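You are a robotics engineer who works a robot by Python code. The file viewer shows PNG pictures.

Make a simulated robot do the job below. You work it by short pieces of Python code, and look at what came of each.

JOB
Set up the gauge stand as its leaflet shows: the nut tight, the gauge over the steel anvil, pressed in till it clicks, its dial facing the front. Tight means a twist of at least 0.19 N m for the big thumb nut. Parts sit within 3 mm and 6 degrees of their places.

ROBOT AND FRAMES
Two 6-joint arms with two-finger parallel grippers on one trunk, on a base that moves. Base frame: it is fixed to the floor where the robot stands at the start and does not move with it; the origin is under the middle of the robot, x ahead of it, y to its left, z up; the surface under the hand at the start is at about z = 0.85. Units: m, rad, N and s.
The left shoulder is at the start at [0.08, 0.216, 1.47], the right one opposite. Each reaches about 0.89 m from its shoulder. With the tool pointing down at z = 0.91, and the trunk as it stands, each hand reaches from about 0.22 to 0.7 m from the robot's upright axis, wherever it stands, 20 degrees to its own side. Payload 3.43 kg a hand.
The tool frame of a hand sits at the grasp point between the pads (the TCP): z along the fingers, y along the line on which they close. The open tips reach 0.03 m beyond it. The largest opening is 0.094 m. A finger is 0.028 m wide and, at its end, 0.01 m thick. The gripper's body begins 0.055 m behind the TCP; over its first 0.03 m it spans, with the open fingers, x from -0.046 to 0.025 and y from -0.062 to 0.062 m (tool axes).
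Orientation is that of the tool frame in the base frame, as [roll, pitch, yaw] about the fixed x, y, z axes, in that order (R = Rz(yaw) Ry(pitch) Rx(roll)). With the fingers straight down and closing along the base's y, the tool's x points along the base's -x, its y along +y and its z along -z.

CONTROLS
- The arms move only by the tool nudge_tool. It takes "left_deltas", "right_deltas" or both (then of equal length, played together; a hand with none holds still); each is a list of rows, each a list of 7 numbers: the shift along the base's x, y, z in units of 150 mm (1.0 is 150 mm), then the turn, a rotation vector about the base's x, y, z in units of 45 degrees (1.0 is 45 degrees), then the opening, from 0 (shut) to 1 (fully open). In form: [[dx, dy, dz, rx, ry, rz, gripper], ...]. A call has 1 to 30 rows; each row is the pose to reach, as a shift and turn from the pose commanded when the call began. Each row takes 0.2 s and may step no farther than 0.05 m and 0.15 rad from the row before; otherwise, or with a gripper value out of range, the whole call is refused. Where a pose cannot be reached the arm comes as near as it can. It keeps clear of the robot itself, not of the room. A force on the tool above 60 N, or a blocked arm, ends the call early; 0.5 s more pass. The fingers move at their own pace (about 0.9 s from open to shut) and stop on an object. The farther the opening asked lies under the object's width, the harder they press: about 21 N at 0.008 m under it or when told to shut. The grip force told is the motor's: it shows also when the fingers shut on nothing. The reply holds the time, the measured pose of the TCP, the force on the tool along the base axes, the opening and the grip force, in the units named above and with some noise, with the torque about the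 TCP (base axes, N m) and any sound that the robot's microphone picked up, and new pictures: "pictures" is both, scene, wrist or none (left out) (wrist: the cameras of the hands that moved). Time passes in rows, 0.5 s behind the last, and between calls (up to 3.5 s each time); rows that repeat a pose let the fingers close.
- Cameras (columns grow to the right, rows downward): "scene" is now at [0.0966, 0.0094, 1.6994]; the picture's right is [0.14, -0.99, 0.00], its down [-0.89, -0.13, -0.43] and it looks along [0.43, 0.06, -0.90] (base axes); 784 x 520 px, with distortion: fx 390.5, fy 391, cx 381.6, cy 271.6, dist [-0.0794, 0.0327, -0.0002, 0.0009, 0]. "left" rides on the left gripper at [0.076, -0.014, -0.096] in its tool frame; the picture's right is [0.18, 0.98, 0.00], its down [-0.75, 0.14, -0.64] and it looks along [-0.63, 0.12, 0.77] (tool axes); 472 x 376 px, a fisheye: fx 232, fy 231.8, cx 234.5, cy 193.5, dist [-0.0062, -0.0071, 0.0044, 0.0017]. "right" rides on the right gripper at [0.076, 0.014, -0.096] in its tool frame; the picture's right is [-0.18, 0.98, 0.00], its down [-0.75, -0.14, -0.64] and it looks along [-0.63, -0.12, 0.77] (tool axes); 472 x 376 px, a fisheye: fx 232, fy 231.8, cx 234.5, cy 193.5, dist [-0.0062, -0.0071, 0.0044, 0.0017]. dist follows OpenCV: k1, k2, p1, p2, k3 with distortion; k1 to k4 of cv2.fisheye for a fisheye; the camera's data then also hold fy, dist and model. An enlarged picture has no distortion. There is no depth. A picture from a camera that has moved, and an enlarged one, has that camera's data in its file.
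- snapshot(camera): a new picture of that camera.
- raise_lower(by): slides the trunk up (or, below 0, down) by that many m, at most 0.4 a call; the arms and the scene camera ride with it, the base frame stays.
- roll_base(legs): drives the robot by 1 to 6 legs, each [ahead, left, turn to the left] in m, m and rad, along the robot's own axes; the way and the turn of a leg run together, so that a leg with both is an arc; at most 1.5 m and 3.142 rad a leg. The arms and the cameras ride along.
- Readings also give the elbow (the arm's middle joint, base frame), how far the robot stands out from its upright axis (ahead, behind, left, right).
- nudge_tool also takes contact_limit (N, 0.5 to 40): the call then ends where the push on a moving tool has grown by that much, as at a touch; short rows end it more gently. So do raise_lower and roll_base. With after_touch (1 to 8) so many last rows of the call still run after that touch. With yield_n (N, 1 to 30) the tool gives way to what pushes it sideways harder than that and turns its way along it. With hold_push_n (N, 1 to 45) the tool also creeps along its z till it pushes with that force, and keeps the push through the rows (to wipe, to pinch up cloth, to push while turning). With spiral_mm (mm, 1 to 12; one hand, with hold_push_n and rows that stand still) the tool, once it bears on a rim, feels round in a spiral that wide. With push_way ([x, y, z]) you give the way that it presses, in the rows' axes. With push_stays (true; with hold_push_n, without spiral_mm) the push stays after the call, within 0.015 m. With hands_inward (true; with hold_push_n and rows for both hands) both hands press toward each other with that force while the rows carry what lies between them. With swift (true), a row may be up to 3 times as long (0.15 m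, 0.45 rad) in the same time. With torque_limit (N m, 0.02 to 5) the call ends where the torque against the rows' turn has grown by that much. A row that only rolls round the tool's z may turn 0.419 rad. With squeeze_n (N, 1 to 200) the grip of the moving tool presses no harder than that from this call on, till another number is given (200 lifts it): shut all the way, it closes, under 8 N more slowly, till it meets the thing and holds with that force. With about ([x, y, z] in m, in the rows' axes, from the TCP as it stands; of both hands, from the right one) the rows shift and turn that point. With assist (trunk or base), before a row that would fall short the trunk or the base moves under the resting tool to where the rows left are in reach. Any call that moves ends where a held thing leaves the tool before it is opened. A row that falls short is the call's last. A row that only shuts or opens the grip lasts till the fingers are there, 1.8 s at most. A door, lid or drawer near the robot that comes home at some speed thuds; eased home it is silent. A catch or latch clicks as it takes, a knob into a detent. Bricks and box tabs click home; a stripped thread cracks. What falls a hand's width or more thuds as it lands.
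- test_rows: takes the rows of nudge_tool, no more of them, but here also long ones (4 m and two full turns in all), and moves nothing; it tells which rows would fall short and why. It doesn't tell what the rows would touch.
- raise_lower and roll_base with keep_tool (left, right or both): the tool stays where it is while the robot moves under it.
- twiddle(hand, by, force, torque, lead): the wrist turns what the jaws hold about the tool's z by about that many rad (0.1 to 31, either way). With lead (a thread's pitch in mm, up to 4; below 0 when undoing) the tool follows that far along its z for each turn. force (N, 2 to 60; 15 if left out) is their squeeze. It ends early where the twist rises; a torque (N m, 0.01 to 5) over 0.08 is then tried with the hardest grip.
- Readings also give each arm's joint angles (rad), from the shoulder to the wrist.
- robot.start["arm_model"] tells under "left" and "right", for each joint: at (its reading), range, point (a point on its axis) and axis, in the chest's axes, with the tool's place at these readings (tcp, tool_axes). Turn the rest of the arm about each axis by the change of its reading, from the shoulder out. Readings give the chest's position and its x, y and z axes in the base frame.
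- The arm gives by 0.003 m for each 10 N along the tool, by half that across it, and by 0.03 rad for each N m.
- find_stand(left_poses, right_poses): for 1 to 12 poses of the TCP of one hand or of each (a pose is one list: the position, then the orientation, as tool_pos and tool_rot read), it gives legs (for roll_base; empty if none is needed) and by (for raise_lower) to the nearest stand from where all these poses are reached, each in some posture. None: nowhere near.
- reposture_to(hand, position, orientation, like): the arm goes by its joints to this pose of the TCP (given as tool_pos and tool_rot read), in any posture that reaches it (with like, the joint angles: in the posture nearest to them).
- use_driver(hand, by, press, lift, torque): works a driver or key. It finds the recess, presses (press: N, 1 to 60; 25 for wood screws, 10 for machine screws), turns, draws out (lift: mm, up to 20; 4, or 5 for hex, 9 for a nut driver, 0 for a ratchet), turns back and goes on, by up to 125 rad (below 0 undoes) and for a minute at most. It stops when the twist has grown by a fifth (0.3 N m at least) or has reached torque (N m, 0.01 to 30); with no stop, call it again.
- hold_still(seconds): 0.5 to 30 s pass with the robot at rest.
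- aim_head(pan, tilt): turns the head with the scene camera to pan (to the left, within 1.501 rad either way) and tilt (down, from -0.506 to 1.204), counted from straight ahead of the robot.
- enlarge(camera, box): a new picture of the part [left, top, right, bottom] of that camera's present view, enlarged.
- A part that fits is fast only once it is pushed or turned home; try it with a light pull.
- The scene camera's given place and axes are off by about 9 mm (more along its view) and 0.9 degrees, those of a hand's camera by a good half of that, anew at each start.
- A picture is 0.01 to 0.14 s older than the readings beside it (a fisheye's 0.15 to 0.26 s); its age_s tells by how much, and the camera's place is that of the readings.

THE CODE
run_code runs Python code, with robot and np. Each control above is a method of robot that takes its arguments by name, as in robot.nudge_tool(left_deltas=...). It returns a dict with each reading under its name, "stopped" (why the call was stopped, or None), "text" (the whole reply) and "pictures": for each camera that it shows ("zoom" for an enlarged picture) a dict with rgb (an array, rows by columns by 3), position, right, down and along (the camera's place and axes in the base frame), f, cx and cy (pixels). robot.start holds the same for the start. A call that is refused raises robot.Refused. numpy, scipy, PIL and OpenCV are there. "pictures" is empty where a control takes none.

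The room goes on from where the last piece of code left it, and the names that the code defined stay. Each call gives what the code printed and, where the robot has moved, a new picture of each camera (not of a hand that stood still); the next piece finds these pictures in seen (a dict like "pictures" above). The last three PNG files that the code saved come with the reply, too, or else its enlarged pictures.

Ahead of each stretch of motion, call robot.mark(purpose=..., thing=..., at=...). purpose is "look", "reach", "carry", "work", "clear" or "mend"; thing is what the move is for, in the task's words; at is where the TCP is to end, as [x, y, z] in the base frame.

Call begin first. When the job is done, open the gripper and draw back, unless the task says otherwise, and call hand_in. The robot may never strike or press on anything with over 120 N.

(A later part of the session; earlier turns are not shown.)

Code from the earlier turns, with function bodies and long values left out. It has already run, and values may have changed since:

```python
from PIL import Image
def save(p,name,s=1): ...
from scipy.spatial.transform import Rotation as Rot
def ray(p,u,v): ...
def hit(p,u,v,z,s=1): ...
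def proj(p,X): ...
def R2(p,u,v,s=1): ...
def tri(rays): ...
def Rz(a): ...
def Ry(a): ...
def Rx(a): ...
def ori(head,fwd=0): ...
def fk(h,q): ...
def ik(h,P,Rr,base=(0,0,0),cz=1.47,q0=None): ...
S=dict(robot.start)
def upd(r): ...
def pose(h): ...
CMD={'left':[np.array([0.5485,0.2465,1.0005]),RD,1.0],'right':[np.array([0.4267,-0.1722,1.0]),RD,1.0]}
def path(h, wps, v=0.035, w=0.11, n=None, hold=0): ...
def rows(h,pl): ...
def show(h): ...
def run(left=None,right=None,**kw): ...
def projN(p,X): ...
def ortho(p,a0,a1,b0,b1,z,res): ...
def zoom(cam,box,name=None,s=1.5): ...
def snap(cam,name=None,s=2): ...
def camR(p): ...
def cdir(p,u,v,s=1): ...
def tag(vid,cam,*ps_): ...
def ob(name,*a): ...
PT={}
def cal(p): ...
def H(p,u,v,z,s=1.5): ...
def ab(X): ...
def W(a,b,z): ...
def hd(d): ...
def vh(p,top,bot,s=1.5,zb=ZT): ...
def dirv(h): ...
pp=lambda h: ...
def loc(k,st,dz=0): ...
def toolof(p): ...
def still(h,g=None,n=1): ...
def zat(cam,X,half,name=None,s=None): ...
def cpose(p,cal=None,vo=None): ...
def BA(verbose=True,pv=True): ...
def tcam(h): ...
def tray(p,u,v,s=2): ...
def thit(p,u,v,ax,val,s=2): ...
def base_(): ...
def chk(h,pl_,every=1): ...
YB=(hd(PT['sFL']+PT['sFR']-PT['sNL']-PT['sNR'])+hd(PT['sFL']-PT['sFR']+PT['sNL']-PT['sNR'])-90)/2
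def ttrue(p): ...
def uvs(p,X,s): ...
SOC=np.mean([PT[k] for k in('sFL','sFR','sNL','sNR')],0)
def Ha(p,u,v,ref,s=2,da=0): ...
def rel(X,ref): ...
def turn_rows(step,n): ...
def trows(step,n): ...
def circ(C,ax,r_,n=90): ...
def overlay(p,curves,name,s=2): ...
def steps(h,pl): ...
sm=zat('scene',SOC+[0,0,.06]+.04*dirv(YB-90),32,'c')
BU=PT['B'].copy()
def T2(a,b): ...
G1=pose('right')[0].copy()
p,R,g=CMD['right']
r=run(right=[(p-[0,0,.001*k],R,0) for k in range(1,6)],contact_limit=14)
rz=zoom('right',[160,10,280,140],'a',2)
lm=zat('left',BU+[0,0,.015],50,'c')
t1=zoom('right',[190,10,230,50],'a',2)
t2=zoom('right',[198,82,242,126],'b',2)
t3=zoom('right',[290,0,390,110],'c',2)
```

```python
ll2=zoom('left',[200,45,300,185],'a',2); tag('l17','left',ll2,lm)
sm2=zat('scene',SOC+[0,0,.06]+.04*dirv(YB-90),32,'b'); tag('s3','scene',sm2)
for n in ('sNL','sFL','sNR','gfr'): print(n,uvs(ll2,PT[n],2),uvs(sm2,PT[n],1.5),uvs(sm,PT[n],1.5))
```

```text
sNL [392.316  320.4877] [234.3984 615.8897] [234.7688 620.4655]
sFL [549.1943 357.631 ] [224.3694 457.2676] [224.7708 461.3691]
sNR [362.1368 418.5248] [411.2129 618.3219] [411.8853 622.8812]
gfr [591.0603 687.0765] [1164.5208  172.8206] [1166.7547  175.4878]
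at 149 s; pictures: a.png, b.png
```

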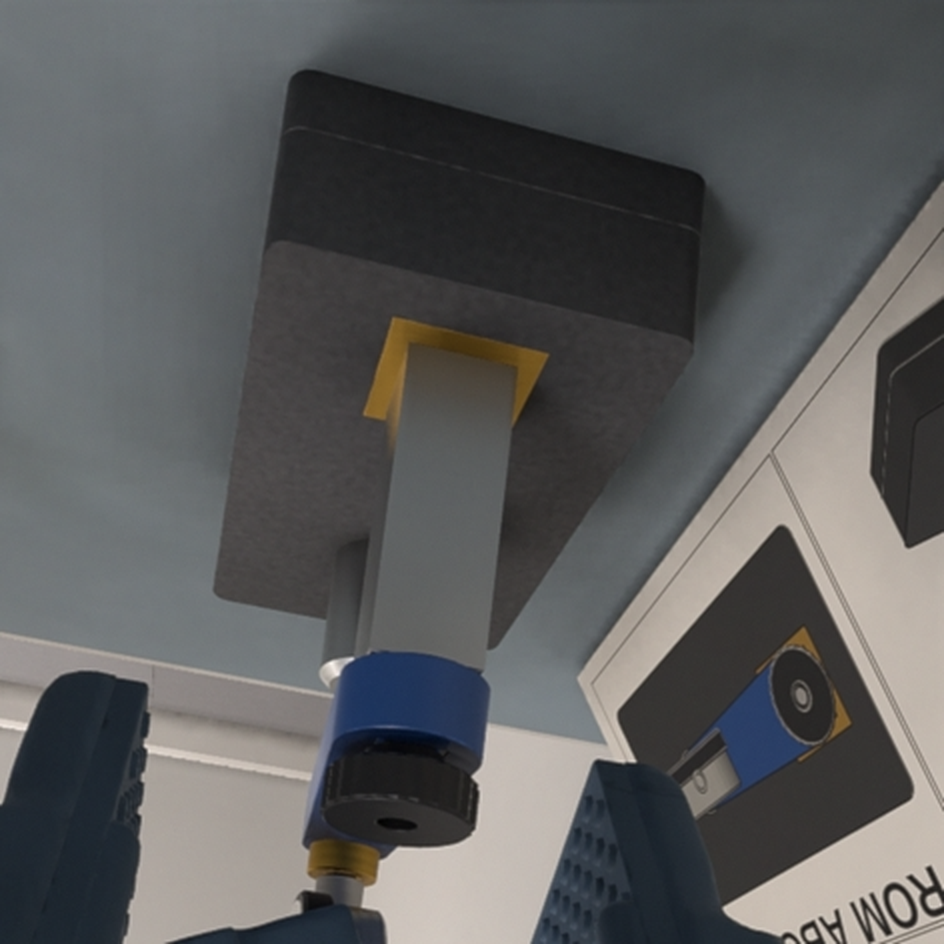

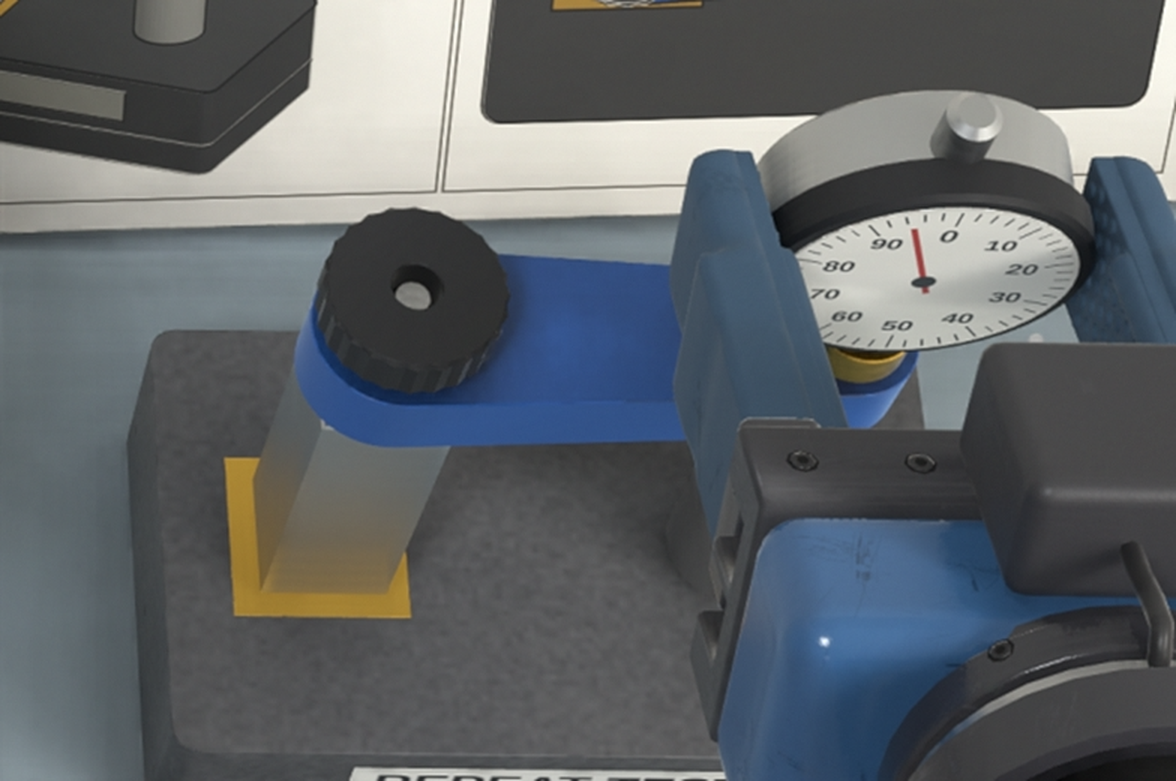

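```python
AN=PT['anv'].copy()
def Hb(p,u,v,ref,s=2,db=0):
    o,d=R2(cal(p),u,v,s);n=dirv(YB+90);return o+d*(np.dot(ref-o,n)+db)/np.dot(d,n)
cap=Hb(lm,445,803,AN,db=-.003); col=Hb(lm,502,388,AN,db=-.002); print('cap',rel(cap,AN),'collar',rel(col,AN),'bush',rel(Hb(lm,506,375,AN,db=-.002),AN),'anvil edge',rel(Hb(lm,470,25,AN),AN))
print('anvil R',np.linalg.norm(Ha(t1,140,300,AN)-Ha(t1,810,205,AN))/2)
A_=Ha(t1,527,571,AN); print('anvil top',rel(A_,AN))
for da in (-.002,-.001,0,.001): print(da,rel(Ha(t1,502,594,AN,da=da),A_))
print('gap',rel(Ha(t2,510,522,AN,da=-.001),Ha(t2,495,490,AN,da=-.001)),rel(Ha(t2,495,490,AN,da=-.001),A_))
```

```text
cap [ -1.05  -3.   115.57] collar [-0.23 -2.   47.5 ] bush [ 0.17 -2.   45.21] anvil edge [-13.29  -0.   -12.96]
anvil R 0.013105041300500938
anvil top [ 0.   -1.05  0.84]
-0.002 [-2.   -0.88  1.44]
-0.001 [-1.   -1.    0.99]
0 [-0.   -1.12  0.55]
0.001 [ 1.   -1.25  0.1 ]
gap [0.   0.35 1.15] [-1.   -1.64 46.67]
at 149 s; pictures: none, as the robot has not moved
```

```python
p,R,g=CMD['right']
r=run(right=[(p-[0,0,.0007*k],Rot.from_rotvec(np.radians(2.2)*min(1,k/5)*dirv(YB+90))*R,0) for k in range(1,7)],contact_limit=14)
print(rel(pose('right')[0],G1)); print(r['text'][-200:])
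rz=zoom('right',[160,10,280,140],'a',2); tag('r15','right',rz)
lm=zat('left',BU+[0,0,.015],50,'c'); tag('l17','left',lm)
```

```text
right t 150.1 pos [ 0.6557 -0.3144  1.0195] dcmd mm [-0.1 -1.5  9. ] drot deg [ 0.3  -1.97 -0.25] F [0.2, -4.9, 20.8] T [0.05, -0.36, -0.11] open 0.0558 21.0 q [0.159, -0.452, 0.0, 2.07, 0.143, -0.499, -0.175]
stopped: None | {"right joints allow a turn about the tool's z of": [3.142, -2.793]}
[-0.54 -1.62 -5.5 ]
ands out: [0.522, 0.385, 0.371, 0.376]
chest position: [0.1311, -0.2752, 1.4713]
chest axes: [[0.9024, 0.431, 0.0018], [-0.431, 0.9024, -0.0005], [-0.0018, -0.0003, 1.0]]
head pan, tilt: [-0.049, 1.1]
at 150 s; pictures: scene, right, a.png, c.png
```

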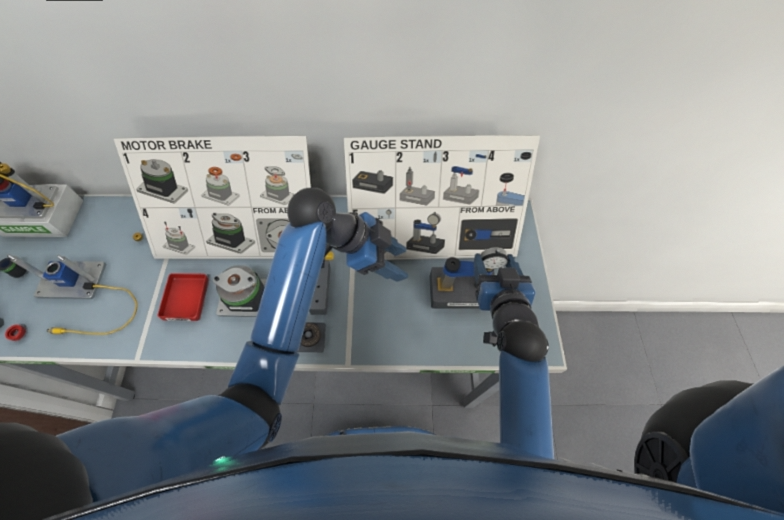

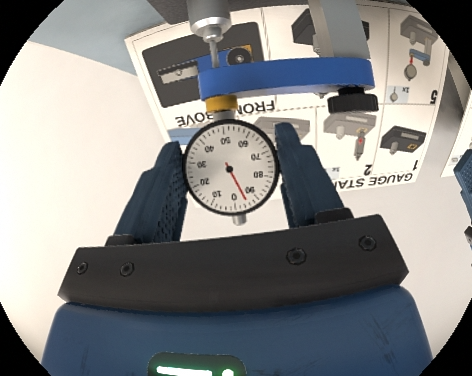

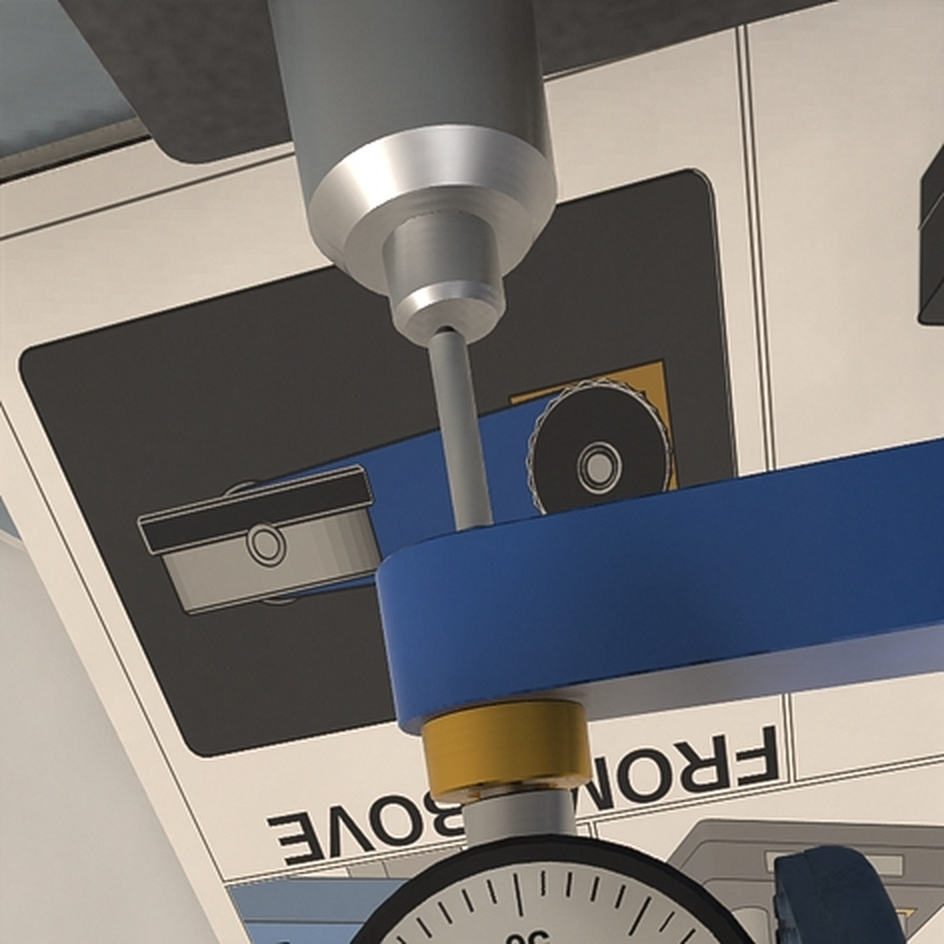

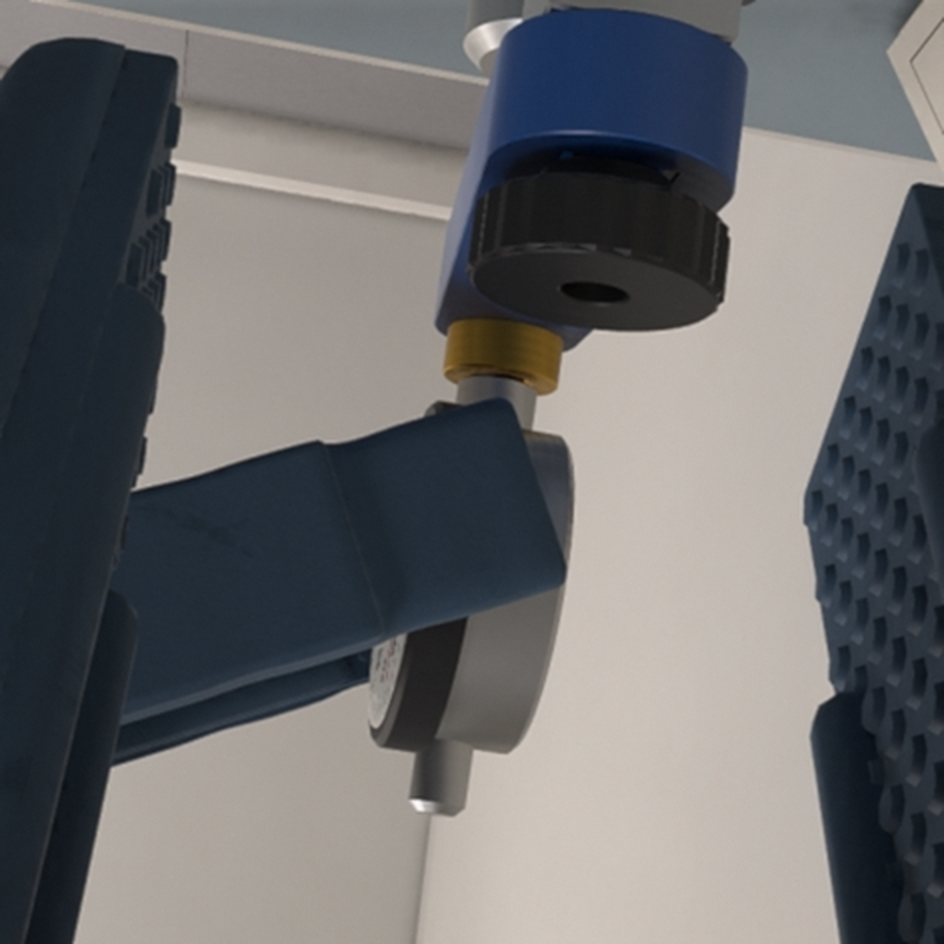

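```python
p,R,g=CMD['right']
RP=ori(YB,55); CT=np.array([.014,0,.030])
GA=AN-.001*dirv(YB)-.0005*dirv(YB+90)
PP=np.r_[GA[:2],1.050]+.002*dirv(YB)-RP.apply(CT); print(PP)
robot.mark(purpose='work',thing='the gauge: press it in from above till it clicks',at=[float(x) for x in PP-[0,0,.01]])
R0_=Rot.from_rotvec(-np.radians(2.0)*dirv(YB+90))*R
r=run(right=path('right',[(p+[0,0,.0095],R0_,0)],n=3))
r=run(right=still('right',0.74))
p,R,g=CMD['right']
pr_=path('right',[(p+[0,0,.035],ori(YB,60),0.74),(PP,RP,0.62)],v=0.015)
pr_+=[(PP,RP,0.17)]*5
print(steps('right',pr_))
if chk('right',pr_,4):
    r=run(right=pr_)
    rz=zoom('right',[150,0,300,180],'a',2); tag('r16','right',rz)
    lm=zat('left',BU+[0,0,.03],50,'c'); tag('l16','left',lm)
    sn=zat('scene',BU+[0,0,.04],30,'b'); tag('s3','scene',sn)
```

```text
[ 0.6647 -0.3105  1.0787]
right t 151.3 pos [ 0.6564 -0.3137  1.0189] dcmd mm [ 0.6 -0.8 -1.1] drot deg [-0.01 -0.06 -0.12] F [0.6, -2.3, 3.2] T [0.07, 0.07, 0.0] open 0.0553 20.5 q [0.159, -0.454, 0.0, 2.072, 0.152, -0.494, -0.178]
stopped: None | {"right joints allow a turn about the tool's z of": [3.142, -2.793], 'heard': 'snap'}
right t 152.7 pos [ 0.6586 -0.313   1.0182] dcmd mm [ 2.8 -0.1 -1.8] drot deg [ 0.04  0.21 -0.27] F [0.0, 0.0, -0.9] T [0.0, 0.0, 0.02] open 0.0691 0.1 q [0.159, -0.45, 0.0, 2.073, 0.152, -0.503, -0.175]
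stopped: None | {'left_mean force': [-0.22, 0.38, -0.15], 'right_mean force': [-0.04, 0.49, -0.75], "right joints allow a turn about the tool's z of": [3.142, -2.793]}
(np.float64(0.01492343954979436), 0.04520938157651945)
1 [ 0.489  -0.5375  1.0239] [ 0.16 -0.45  2.09  0.15 -0.52 -0.17] 0.0000
5 [ 0.4962 -0.5384  1.0753] [ 0.16 -0.36  2.28  0.09 -0.94 -0.11] 0.0000
9 [ 0.4981 -0.5386  1.0787] [ 0.16 -0.35  2.28  0.09 -0.98 -0.1 ] 0.0000
11 [ 0.4981 -0.5386  1.0787] [ 0.16 -0.35  2.28  0.09 -0.98 -0.1 ] 0.0000
every row is in reach
right t 155.9 pos [ 0.666  -0.3099  1.0754] dcmd mm [ 1.3  0.6 -3.3] drot deg [-0.05 -0.02  0.01] F [0.6, 0.0, 0.1] T [-0.02, 0.02, -0.04] open 0.0163 0.0 q [0.152, -0.351, 0.0, 2.278, 0.082, -0.97, -0.096]
stopped: None | {'left_mean force': [-0.06, 0.09, 0.08], 'right_mean force': [0.08, 0.05, -0.16], "right joints allow a turn about the tool's z of": [2.967, -2.793]}
at 156 s; pictures: scene, right, a.png, c.png, b.png
```

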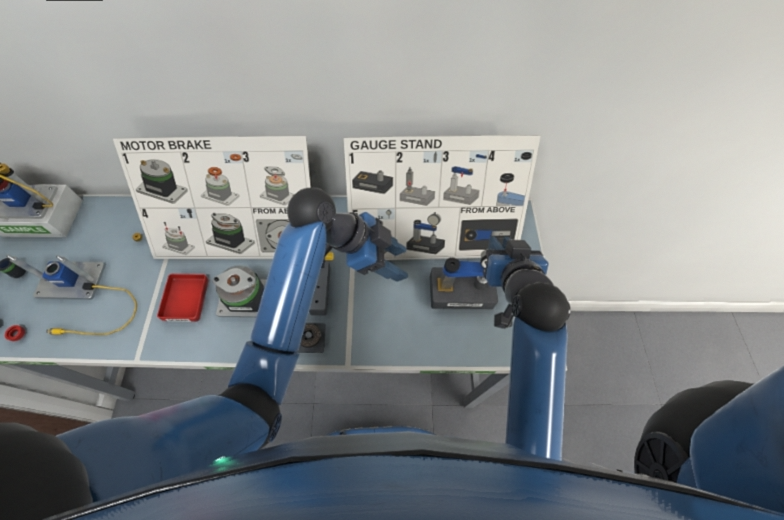

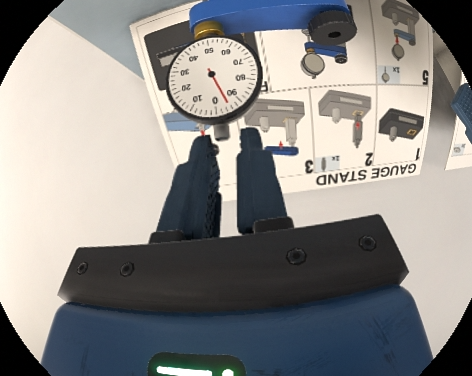

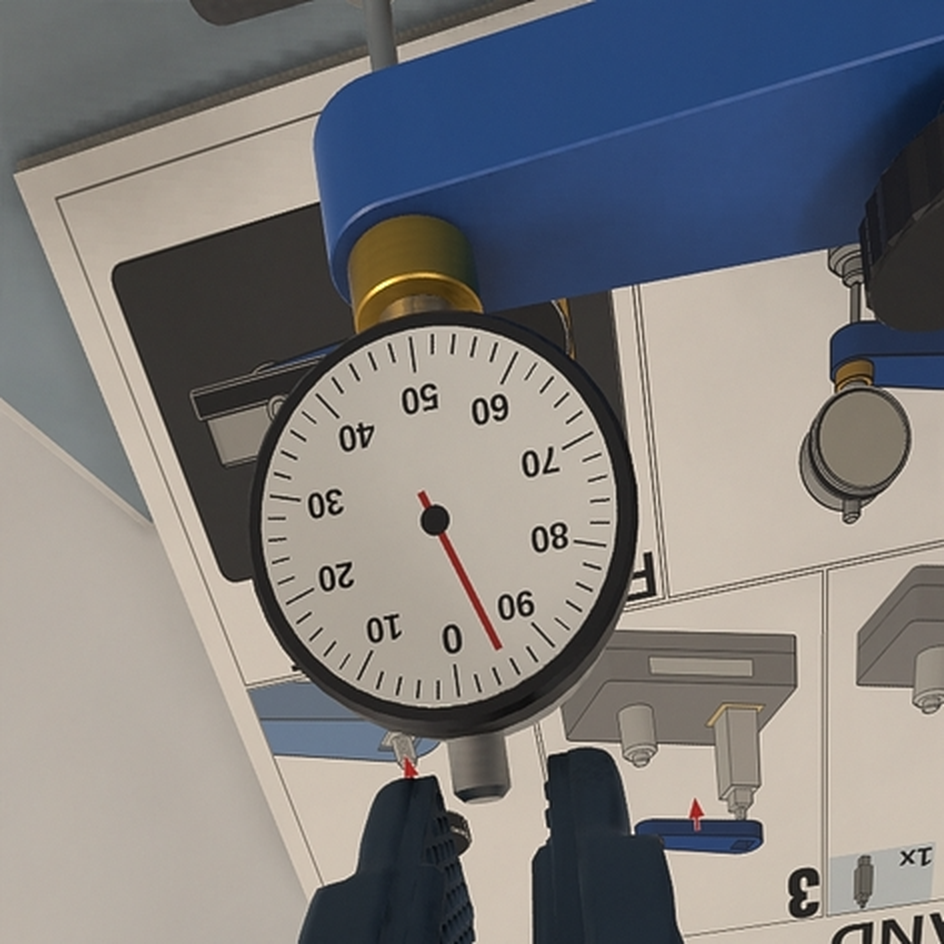

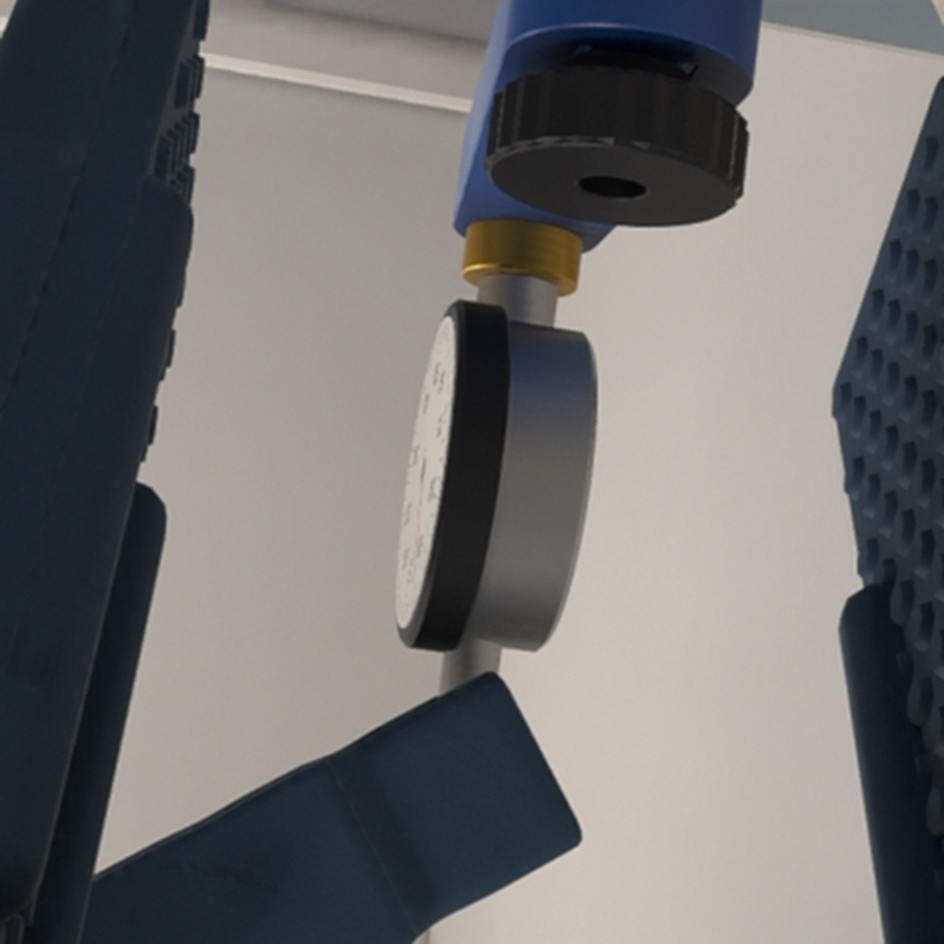

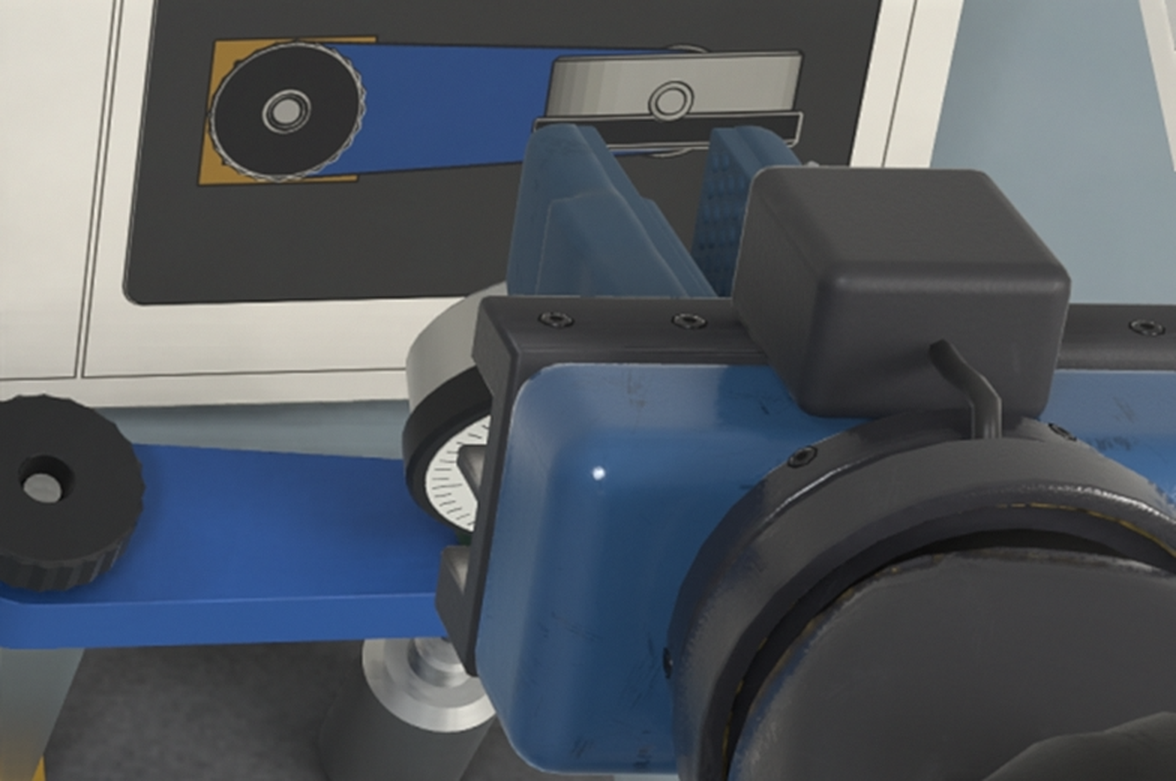

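```python
lo=zat('left',BU+[0,0,.004],20,'a'); tag('l16','left',lo)
ra2=zoom('right',[150,0,260,60],'b',2); tag('r16','right',ra2)
print('dial centre',[rel(x,AN) if i==0 else x for i,x in enumerate(T2((rz,435,520),(lm,423,470)))])
print('bush top',rel(Hb(lm,520,280,AN,db=-.001),AN),'bezel bottom',rel(Hb(lm,482,303,AN,db=-.001),AN))
```

```text
dial centre [array([-11.05,  -1.51,  79.35]), [0.79, 0.79]]
bush top [ 0.22 -1.   45.29] bezel bottom [-5.47 -1.   50.12]
at 156 s; pictures: a.png, b.png
```

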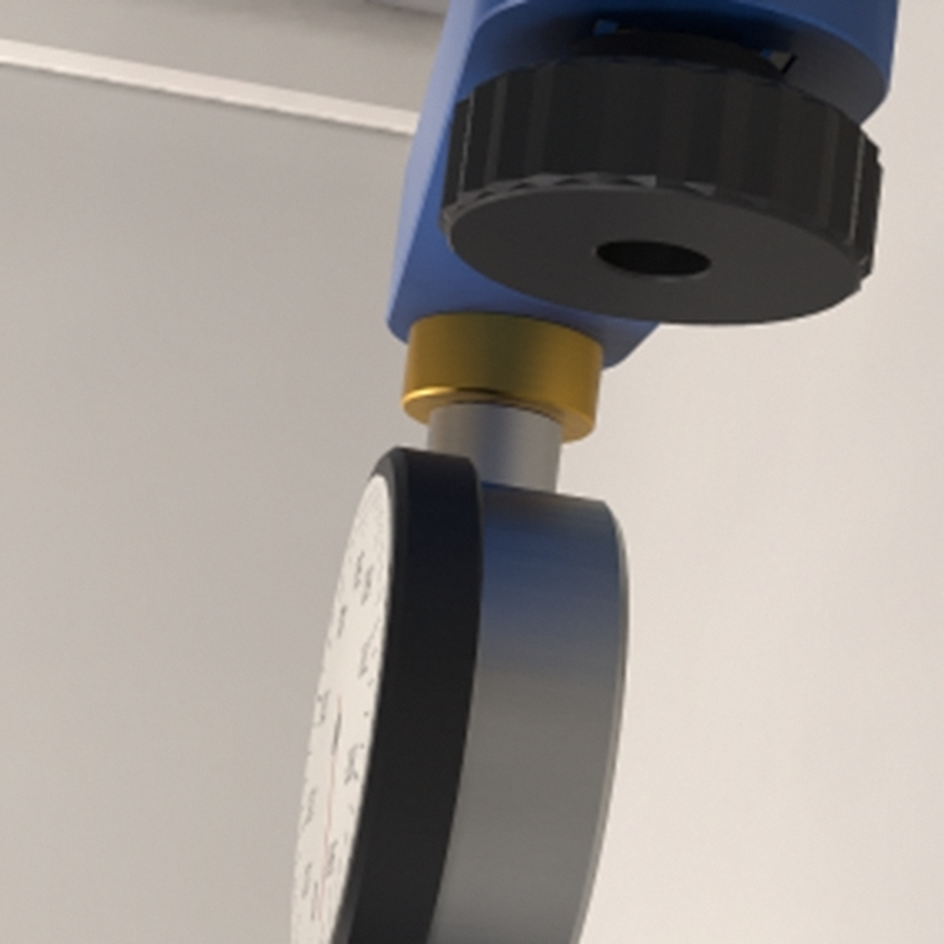

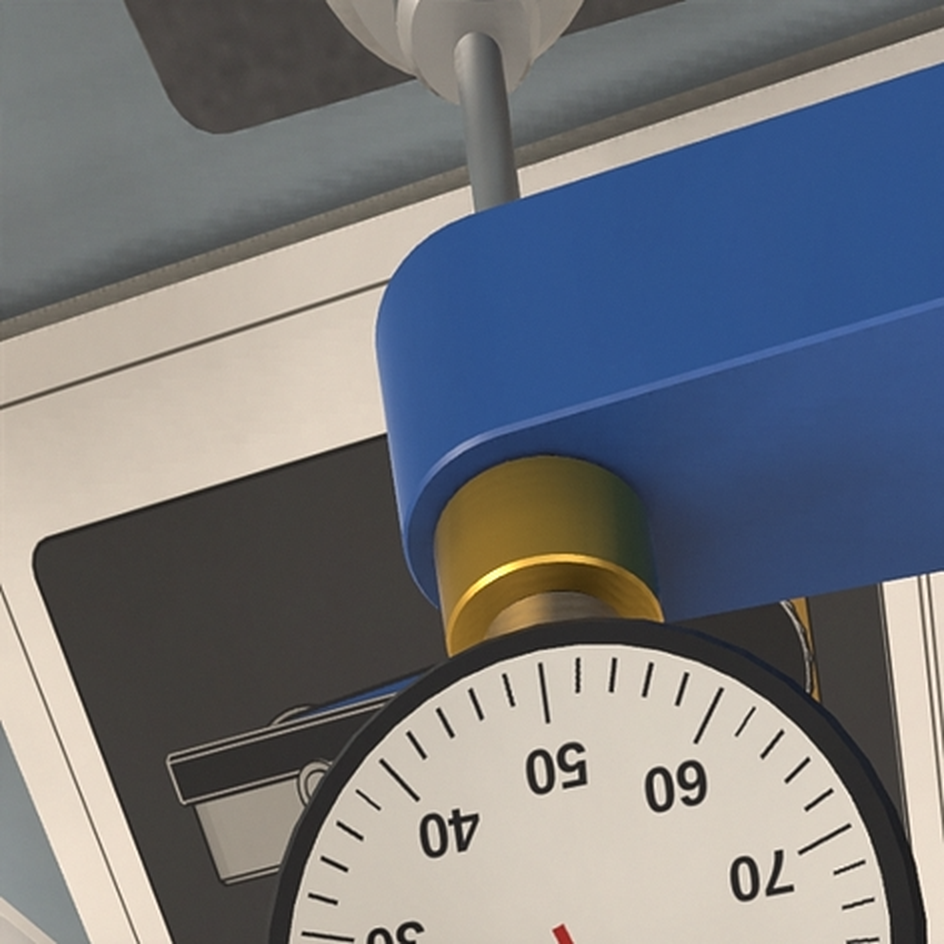

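```python
u,v=proj(cal(dict(snap('right'),vid='r16')),BU)
rb2=zoom('right',[u-18,max(0,v-22),u+22,v+18],'a',2); tag('r16','right',rb2)
im=Image.fromarray(lo['rgb']).crop((170,130,330,290)).resize((960,960),Image.LANCZOS); im.save('b.png')
# sizes from the earlier close view
print('bush R',np.linalg.norm(Ha(t2,236,517,AN)-Ha(t2,751,450,AN))/2,'collar R',np.linalg.norm(Ha(t2,337,556,AN)-Ha(t2,686,500,AN))/2,'stem R',np.linalg.norm(Ha(t2,396,500,AN)-Ha(t2,612,470,AN))/2)
for n,(uu,vv,da) in dict(bush_base=(470,209,-.010),bush_ch0=(495,450,-.010),bush_ch1=(497,468,-.0095),col_ch0=(505,501,-.0063),col_ch1=(506,507,-.0066),dial50=(531,904,-.0112)).items(): print(n,rel(Ha(t2,uu,vv,AN,da=da),AN))
```

```text
bush R 0.009500568891412512 collar R 0.0064814386715401125 stem R 0.003987000712148378
bush_base [-10.    -0.86  39.89]
bush_ch0 [-10.    -1.33  47.26]
bush_ch1 [-9.5  -1.42 47.77]
col_ch0 [-6.3  -1.73 48.49]
col_ch1 [-6.6  -1.7  48.72]
dial50 [-11.2   -2.5   61.85]
at 156 s; pictures: a.png, b.png
```

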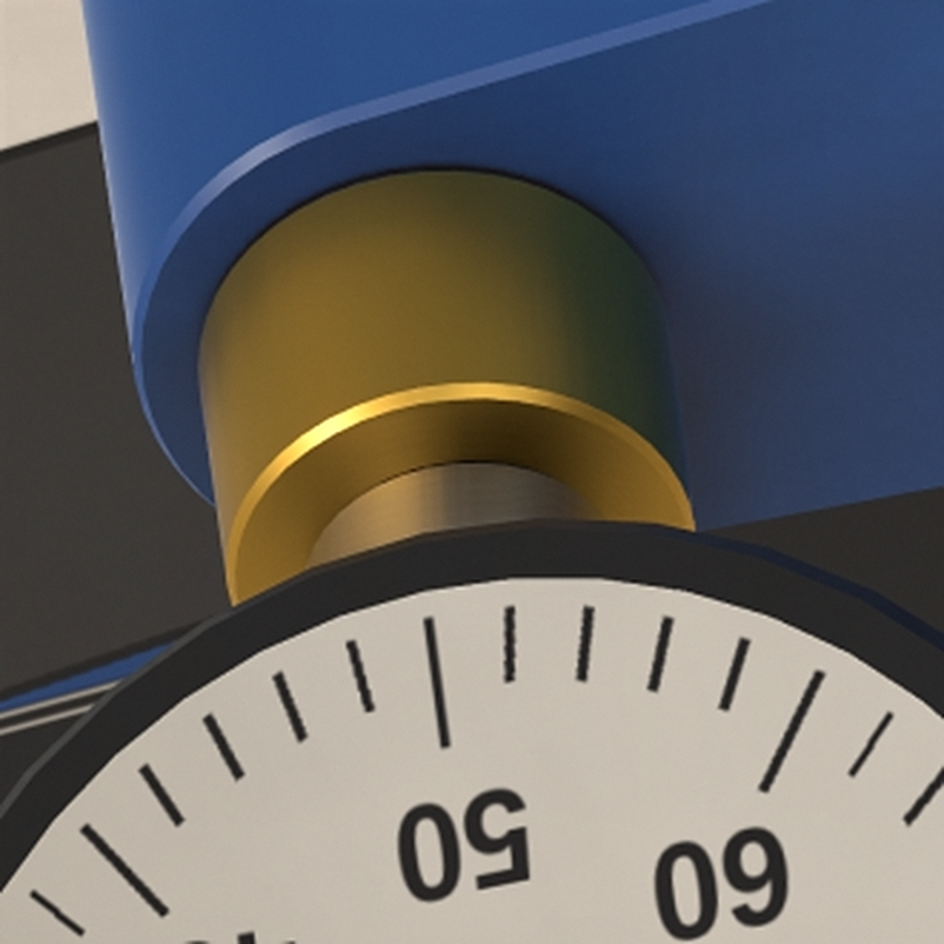

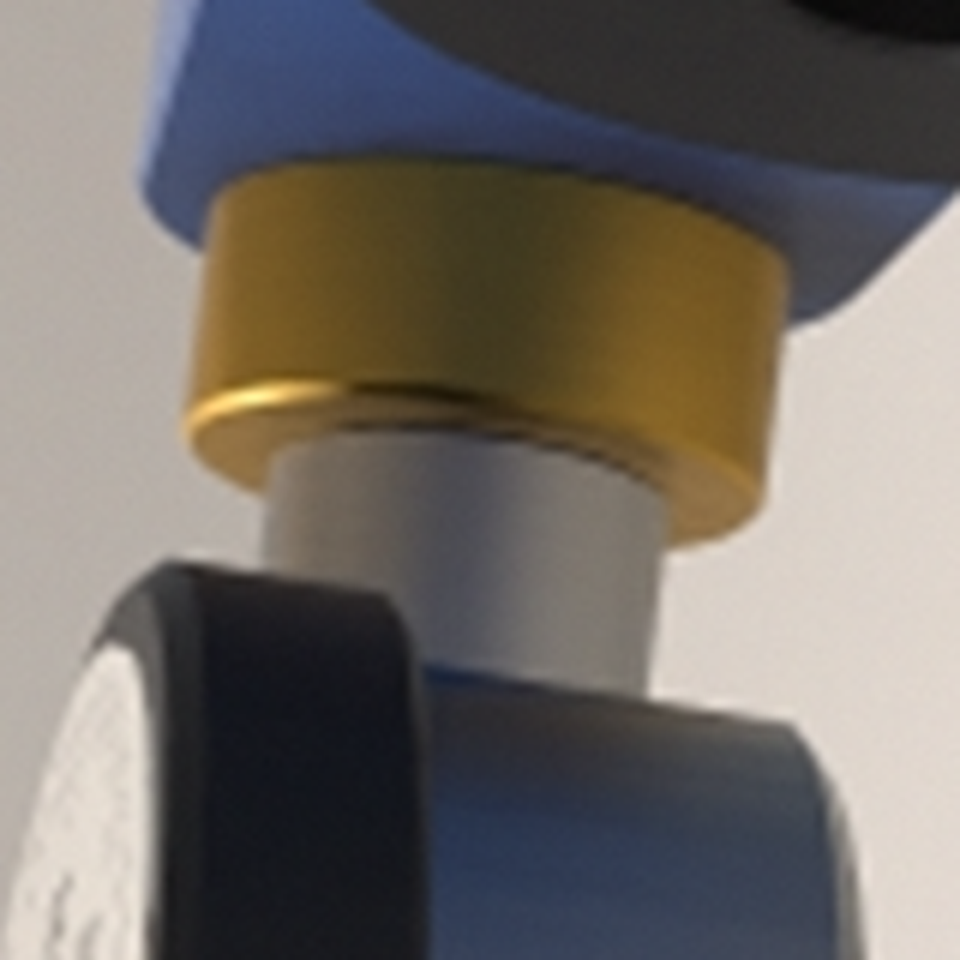

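```python
for n,(uu,vv,da) in dict(bush_base=(420,173,-.0095),bush_ch0=(447,384,-.0095),bush_ch1=(449,400,-.009),col_ch0=(456,462,-.0062),col_ch1=(456,465,-.0065),dial50=(446,747,-.0112)).items(): print(n,rel(Ha(rb2,uu,vv,AN,da=da),AN))
# dial pose from its marks, two cameras
mk={'0':(456,664),'50':(416,372),'80':(574,541),'30':(300,500)}
for k,uv in mk.items(): print(k,rel(Ha(rz,*uv,AN,da=-.0112),AN))
C=Ha(rz,435,520,AN,da=-.0112)
for yaw in (-3,0,3):
    n=dirv(YB+yaw); overlay(lm,[circ(C,n,.0255),circ(C+.0085*n,n,.028)],'t%d'%yaw)
Image.fromarray(np.hstack([np.array(Image.open('t%d.png'%y).crop((370,270,620,690))) for y in (-3,0,3)])).resize((1500,840),Image.LANCZOS).save('a.png')
```

```text
bush_base [-9.5   0.82 39.88]
bush_ch0 [-9.5   0.65 47.25]
bush_ch1 [-9.    0.58 47.44]
col_ch0 [-6.2   0.15 47.6 ]
col_ch1 [-6.5   0.17 47.93]
dial50 [-11.2   -1.19  60.83]
0 [-11.2   -1.65  99.85]
50 [-11.2   -1.08  60.83]
80 [-11.2   16.97  86.72]
30 [-11.2  -20.05  73.92]
at 156 s; pictures: t0.png, t3.png, a.png
```

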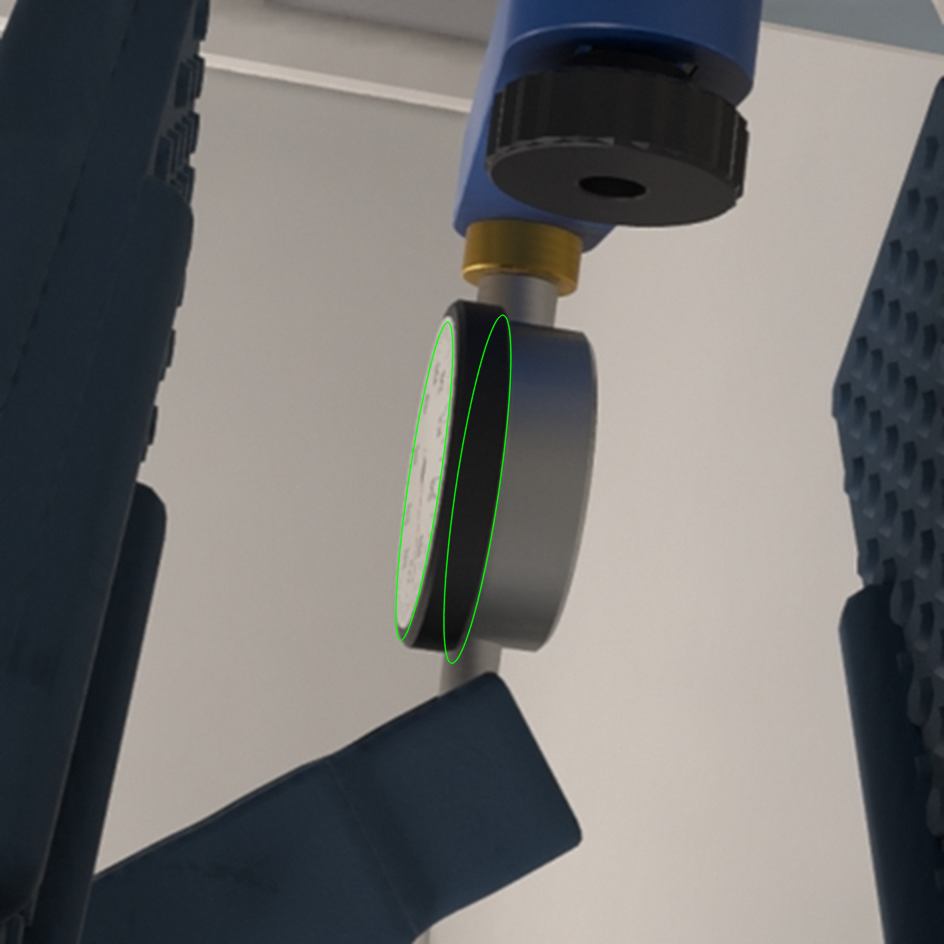

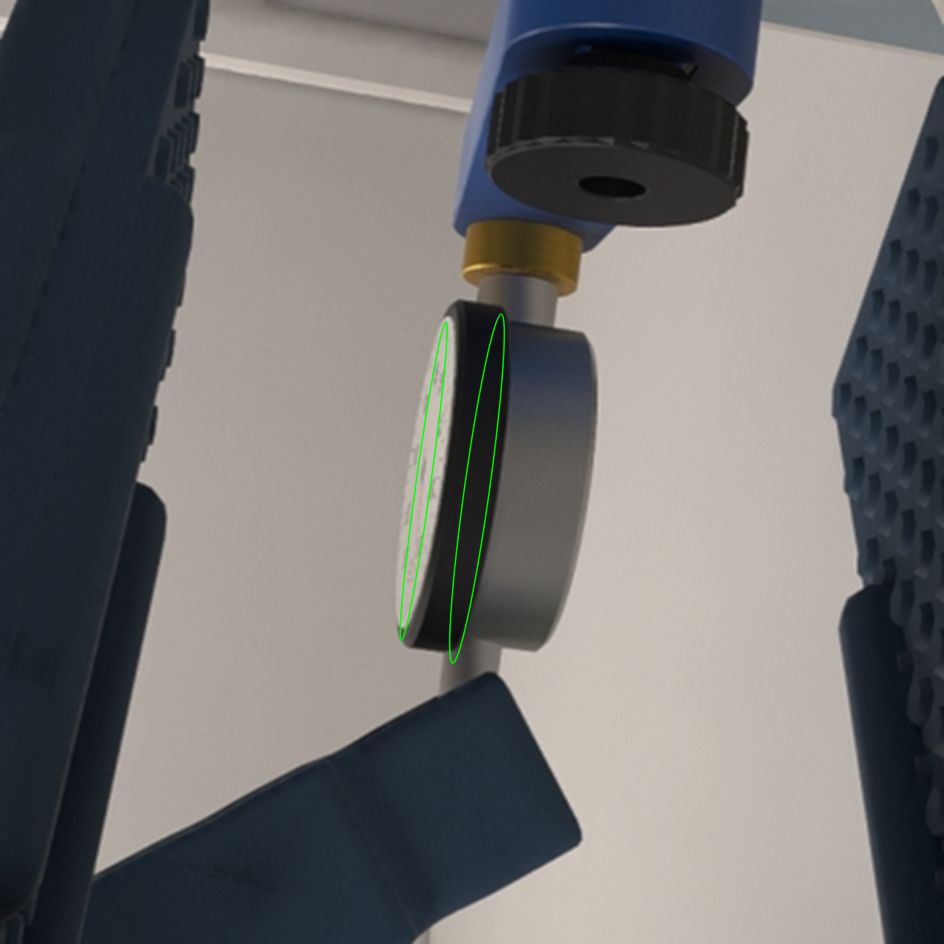

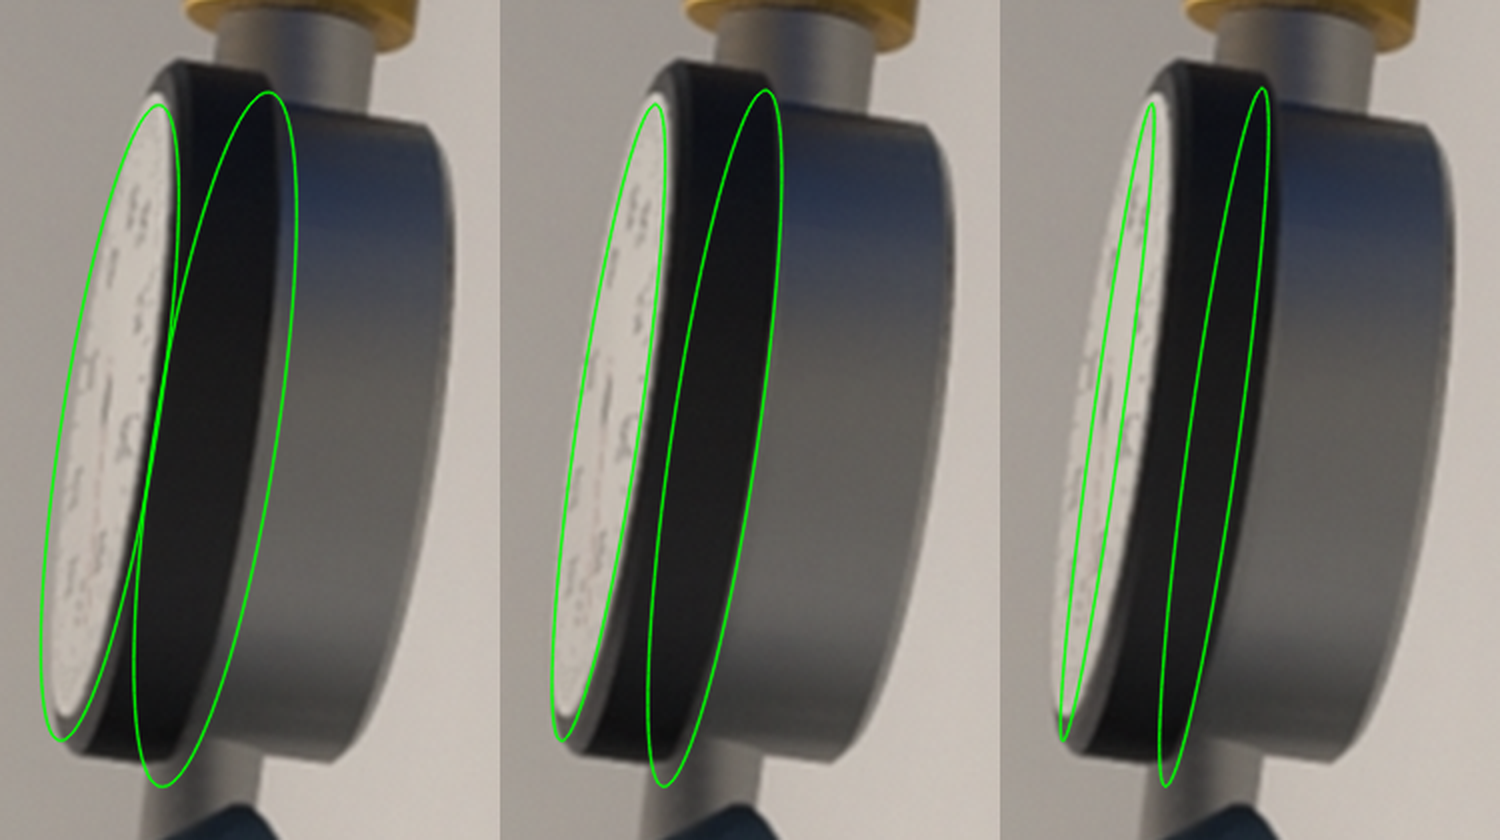

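```python
p,R,g=CMD['right']; p=p-.0008*dirv(YB+90)-[0,0,.001]
robot.mark(purpose='work',thing='the gauge: light pull to check that it holds',at=[float(x) for x in p+[0,0,.004]])
r=run(right=[(p,R,0.17)]+[(p,R,0)]*4)
G2=pose('right')[0].copy()
if 0.005<S['right_opening']<0.012:
    r=run(right=[(p+[0,0,.0008*k],R,0) for k in range(1,6)]+[(p+[0,0,.004],R,0)]*3,contact_limit=5)
    print(rel(pose('right')[0],G2))
lo2=zat('left',BU+[0,0,.004],20,'a'); tag('l16','left',lo2)
rz=zoom('right',[150,0,300,180],'b',2); tag('r17','right',rz)
```

```text
right t 157.2 pos [ 0.6663 -0.3094  1.0742] dcmd mm [ 1.3  1.8 -3.5] drot deg [-0.08 -0.04 -0.1 ] F [1.0, -0.6, -0.2] T [0.01, -0.01, -0.06] open 0.0081 21.3 q [0.157, -0.351, 0.0, 2.274, 0.087, -0.965, -0.101]
stopped: None | {'left_mean force': [-0.04, 0.18, -0.46], 'right_mean force': [0.33, -0.66, 0.52], "right joints allow a turn about the tool's z of": [2.967, -2.793]}
right t 158.6 pos [ 0.6672 -0.3104  1.0745] dcmd mm [0. 0. 0.] drot deg [0. 0. 0.] F [-0.1, -0.3, -2.1] T [0.09, 0.02, 0.0] open 0.0081 21.4 q [0.162, -0.351, 0.0, 2.276, 0.094, -0.97, -0.108]
stopped: stopped in row 5 (right hand): the force on the tool changed by as much as was asked; the commanded pose now lies on the row's line, as far along as the tool got | {"right joints allow a turn about the tool's z of": [2.967, -2.793], 'stopped in row 5 (right hand)': "the force on the tool changed by as much as was asked; the commanded pose now lies on the row's line, as far along as the tool got"}
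[ 0.47 -1.26  0.3 ]
at 159 s; pictures: scene, right, a.png, b.png
```

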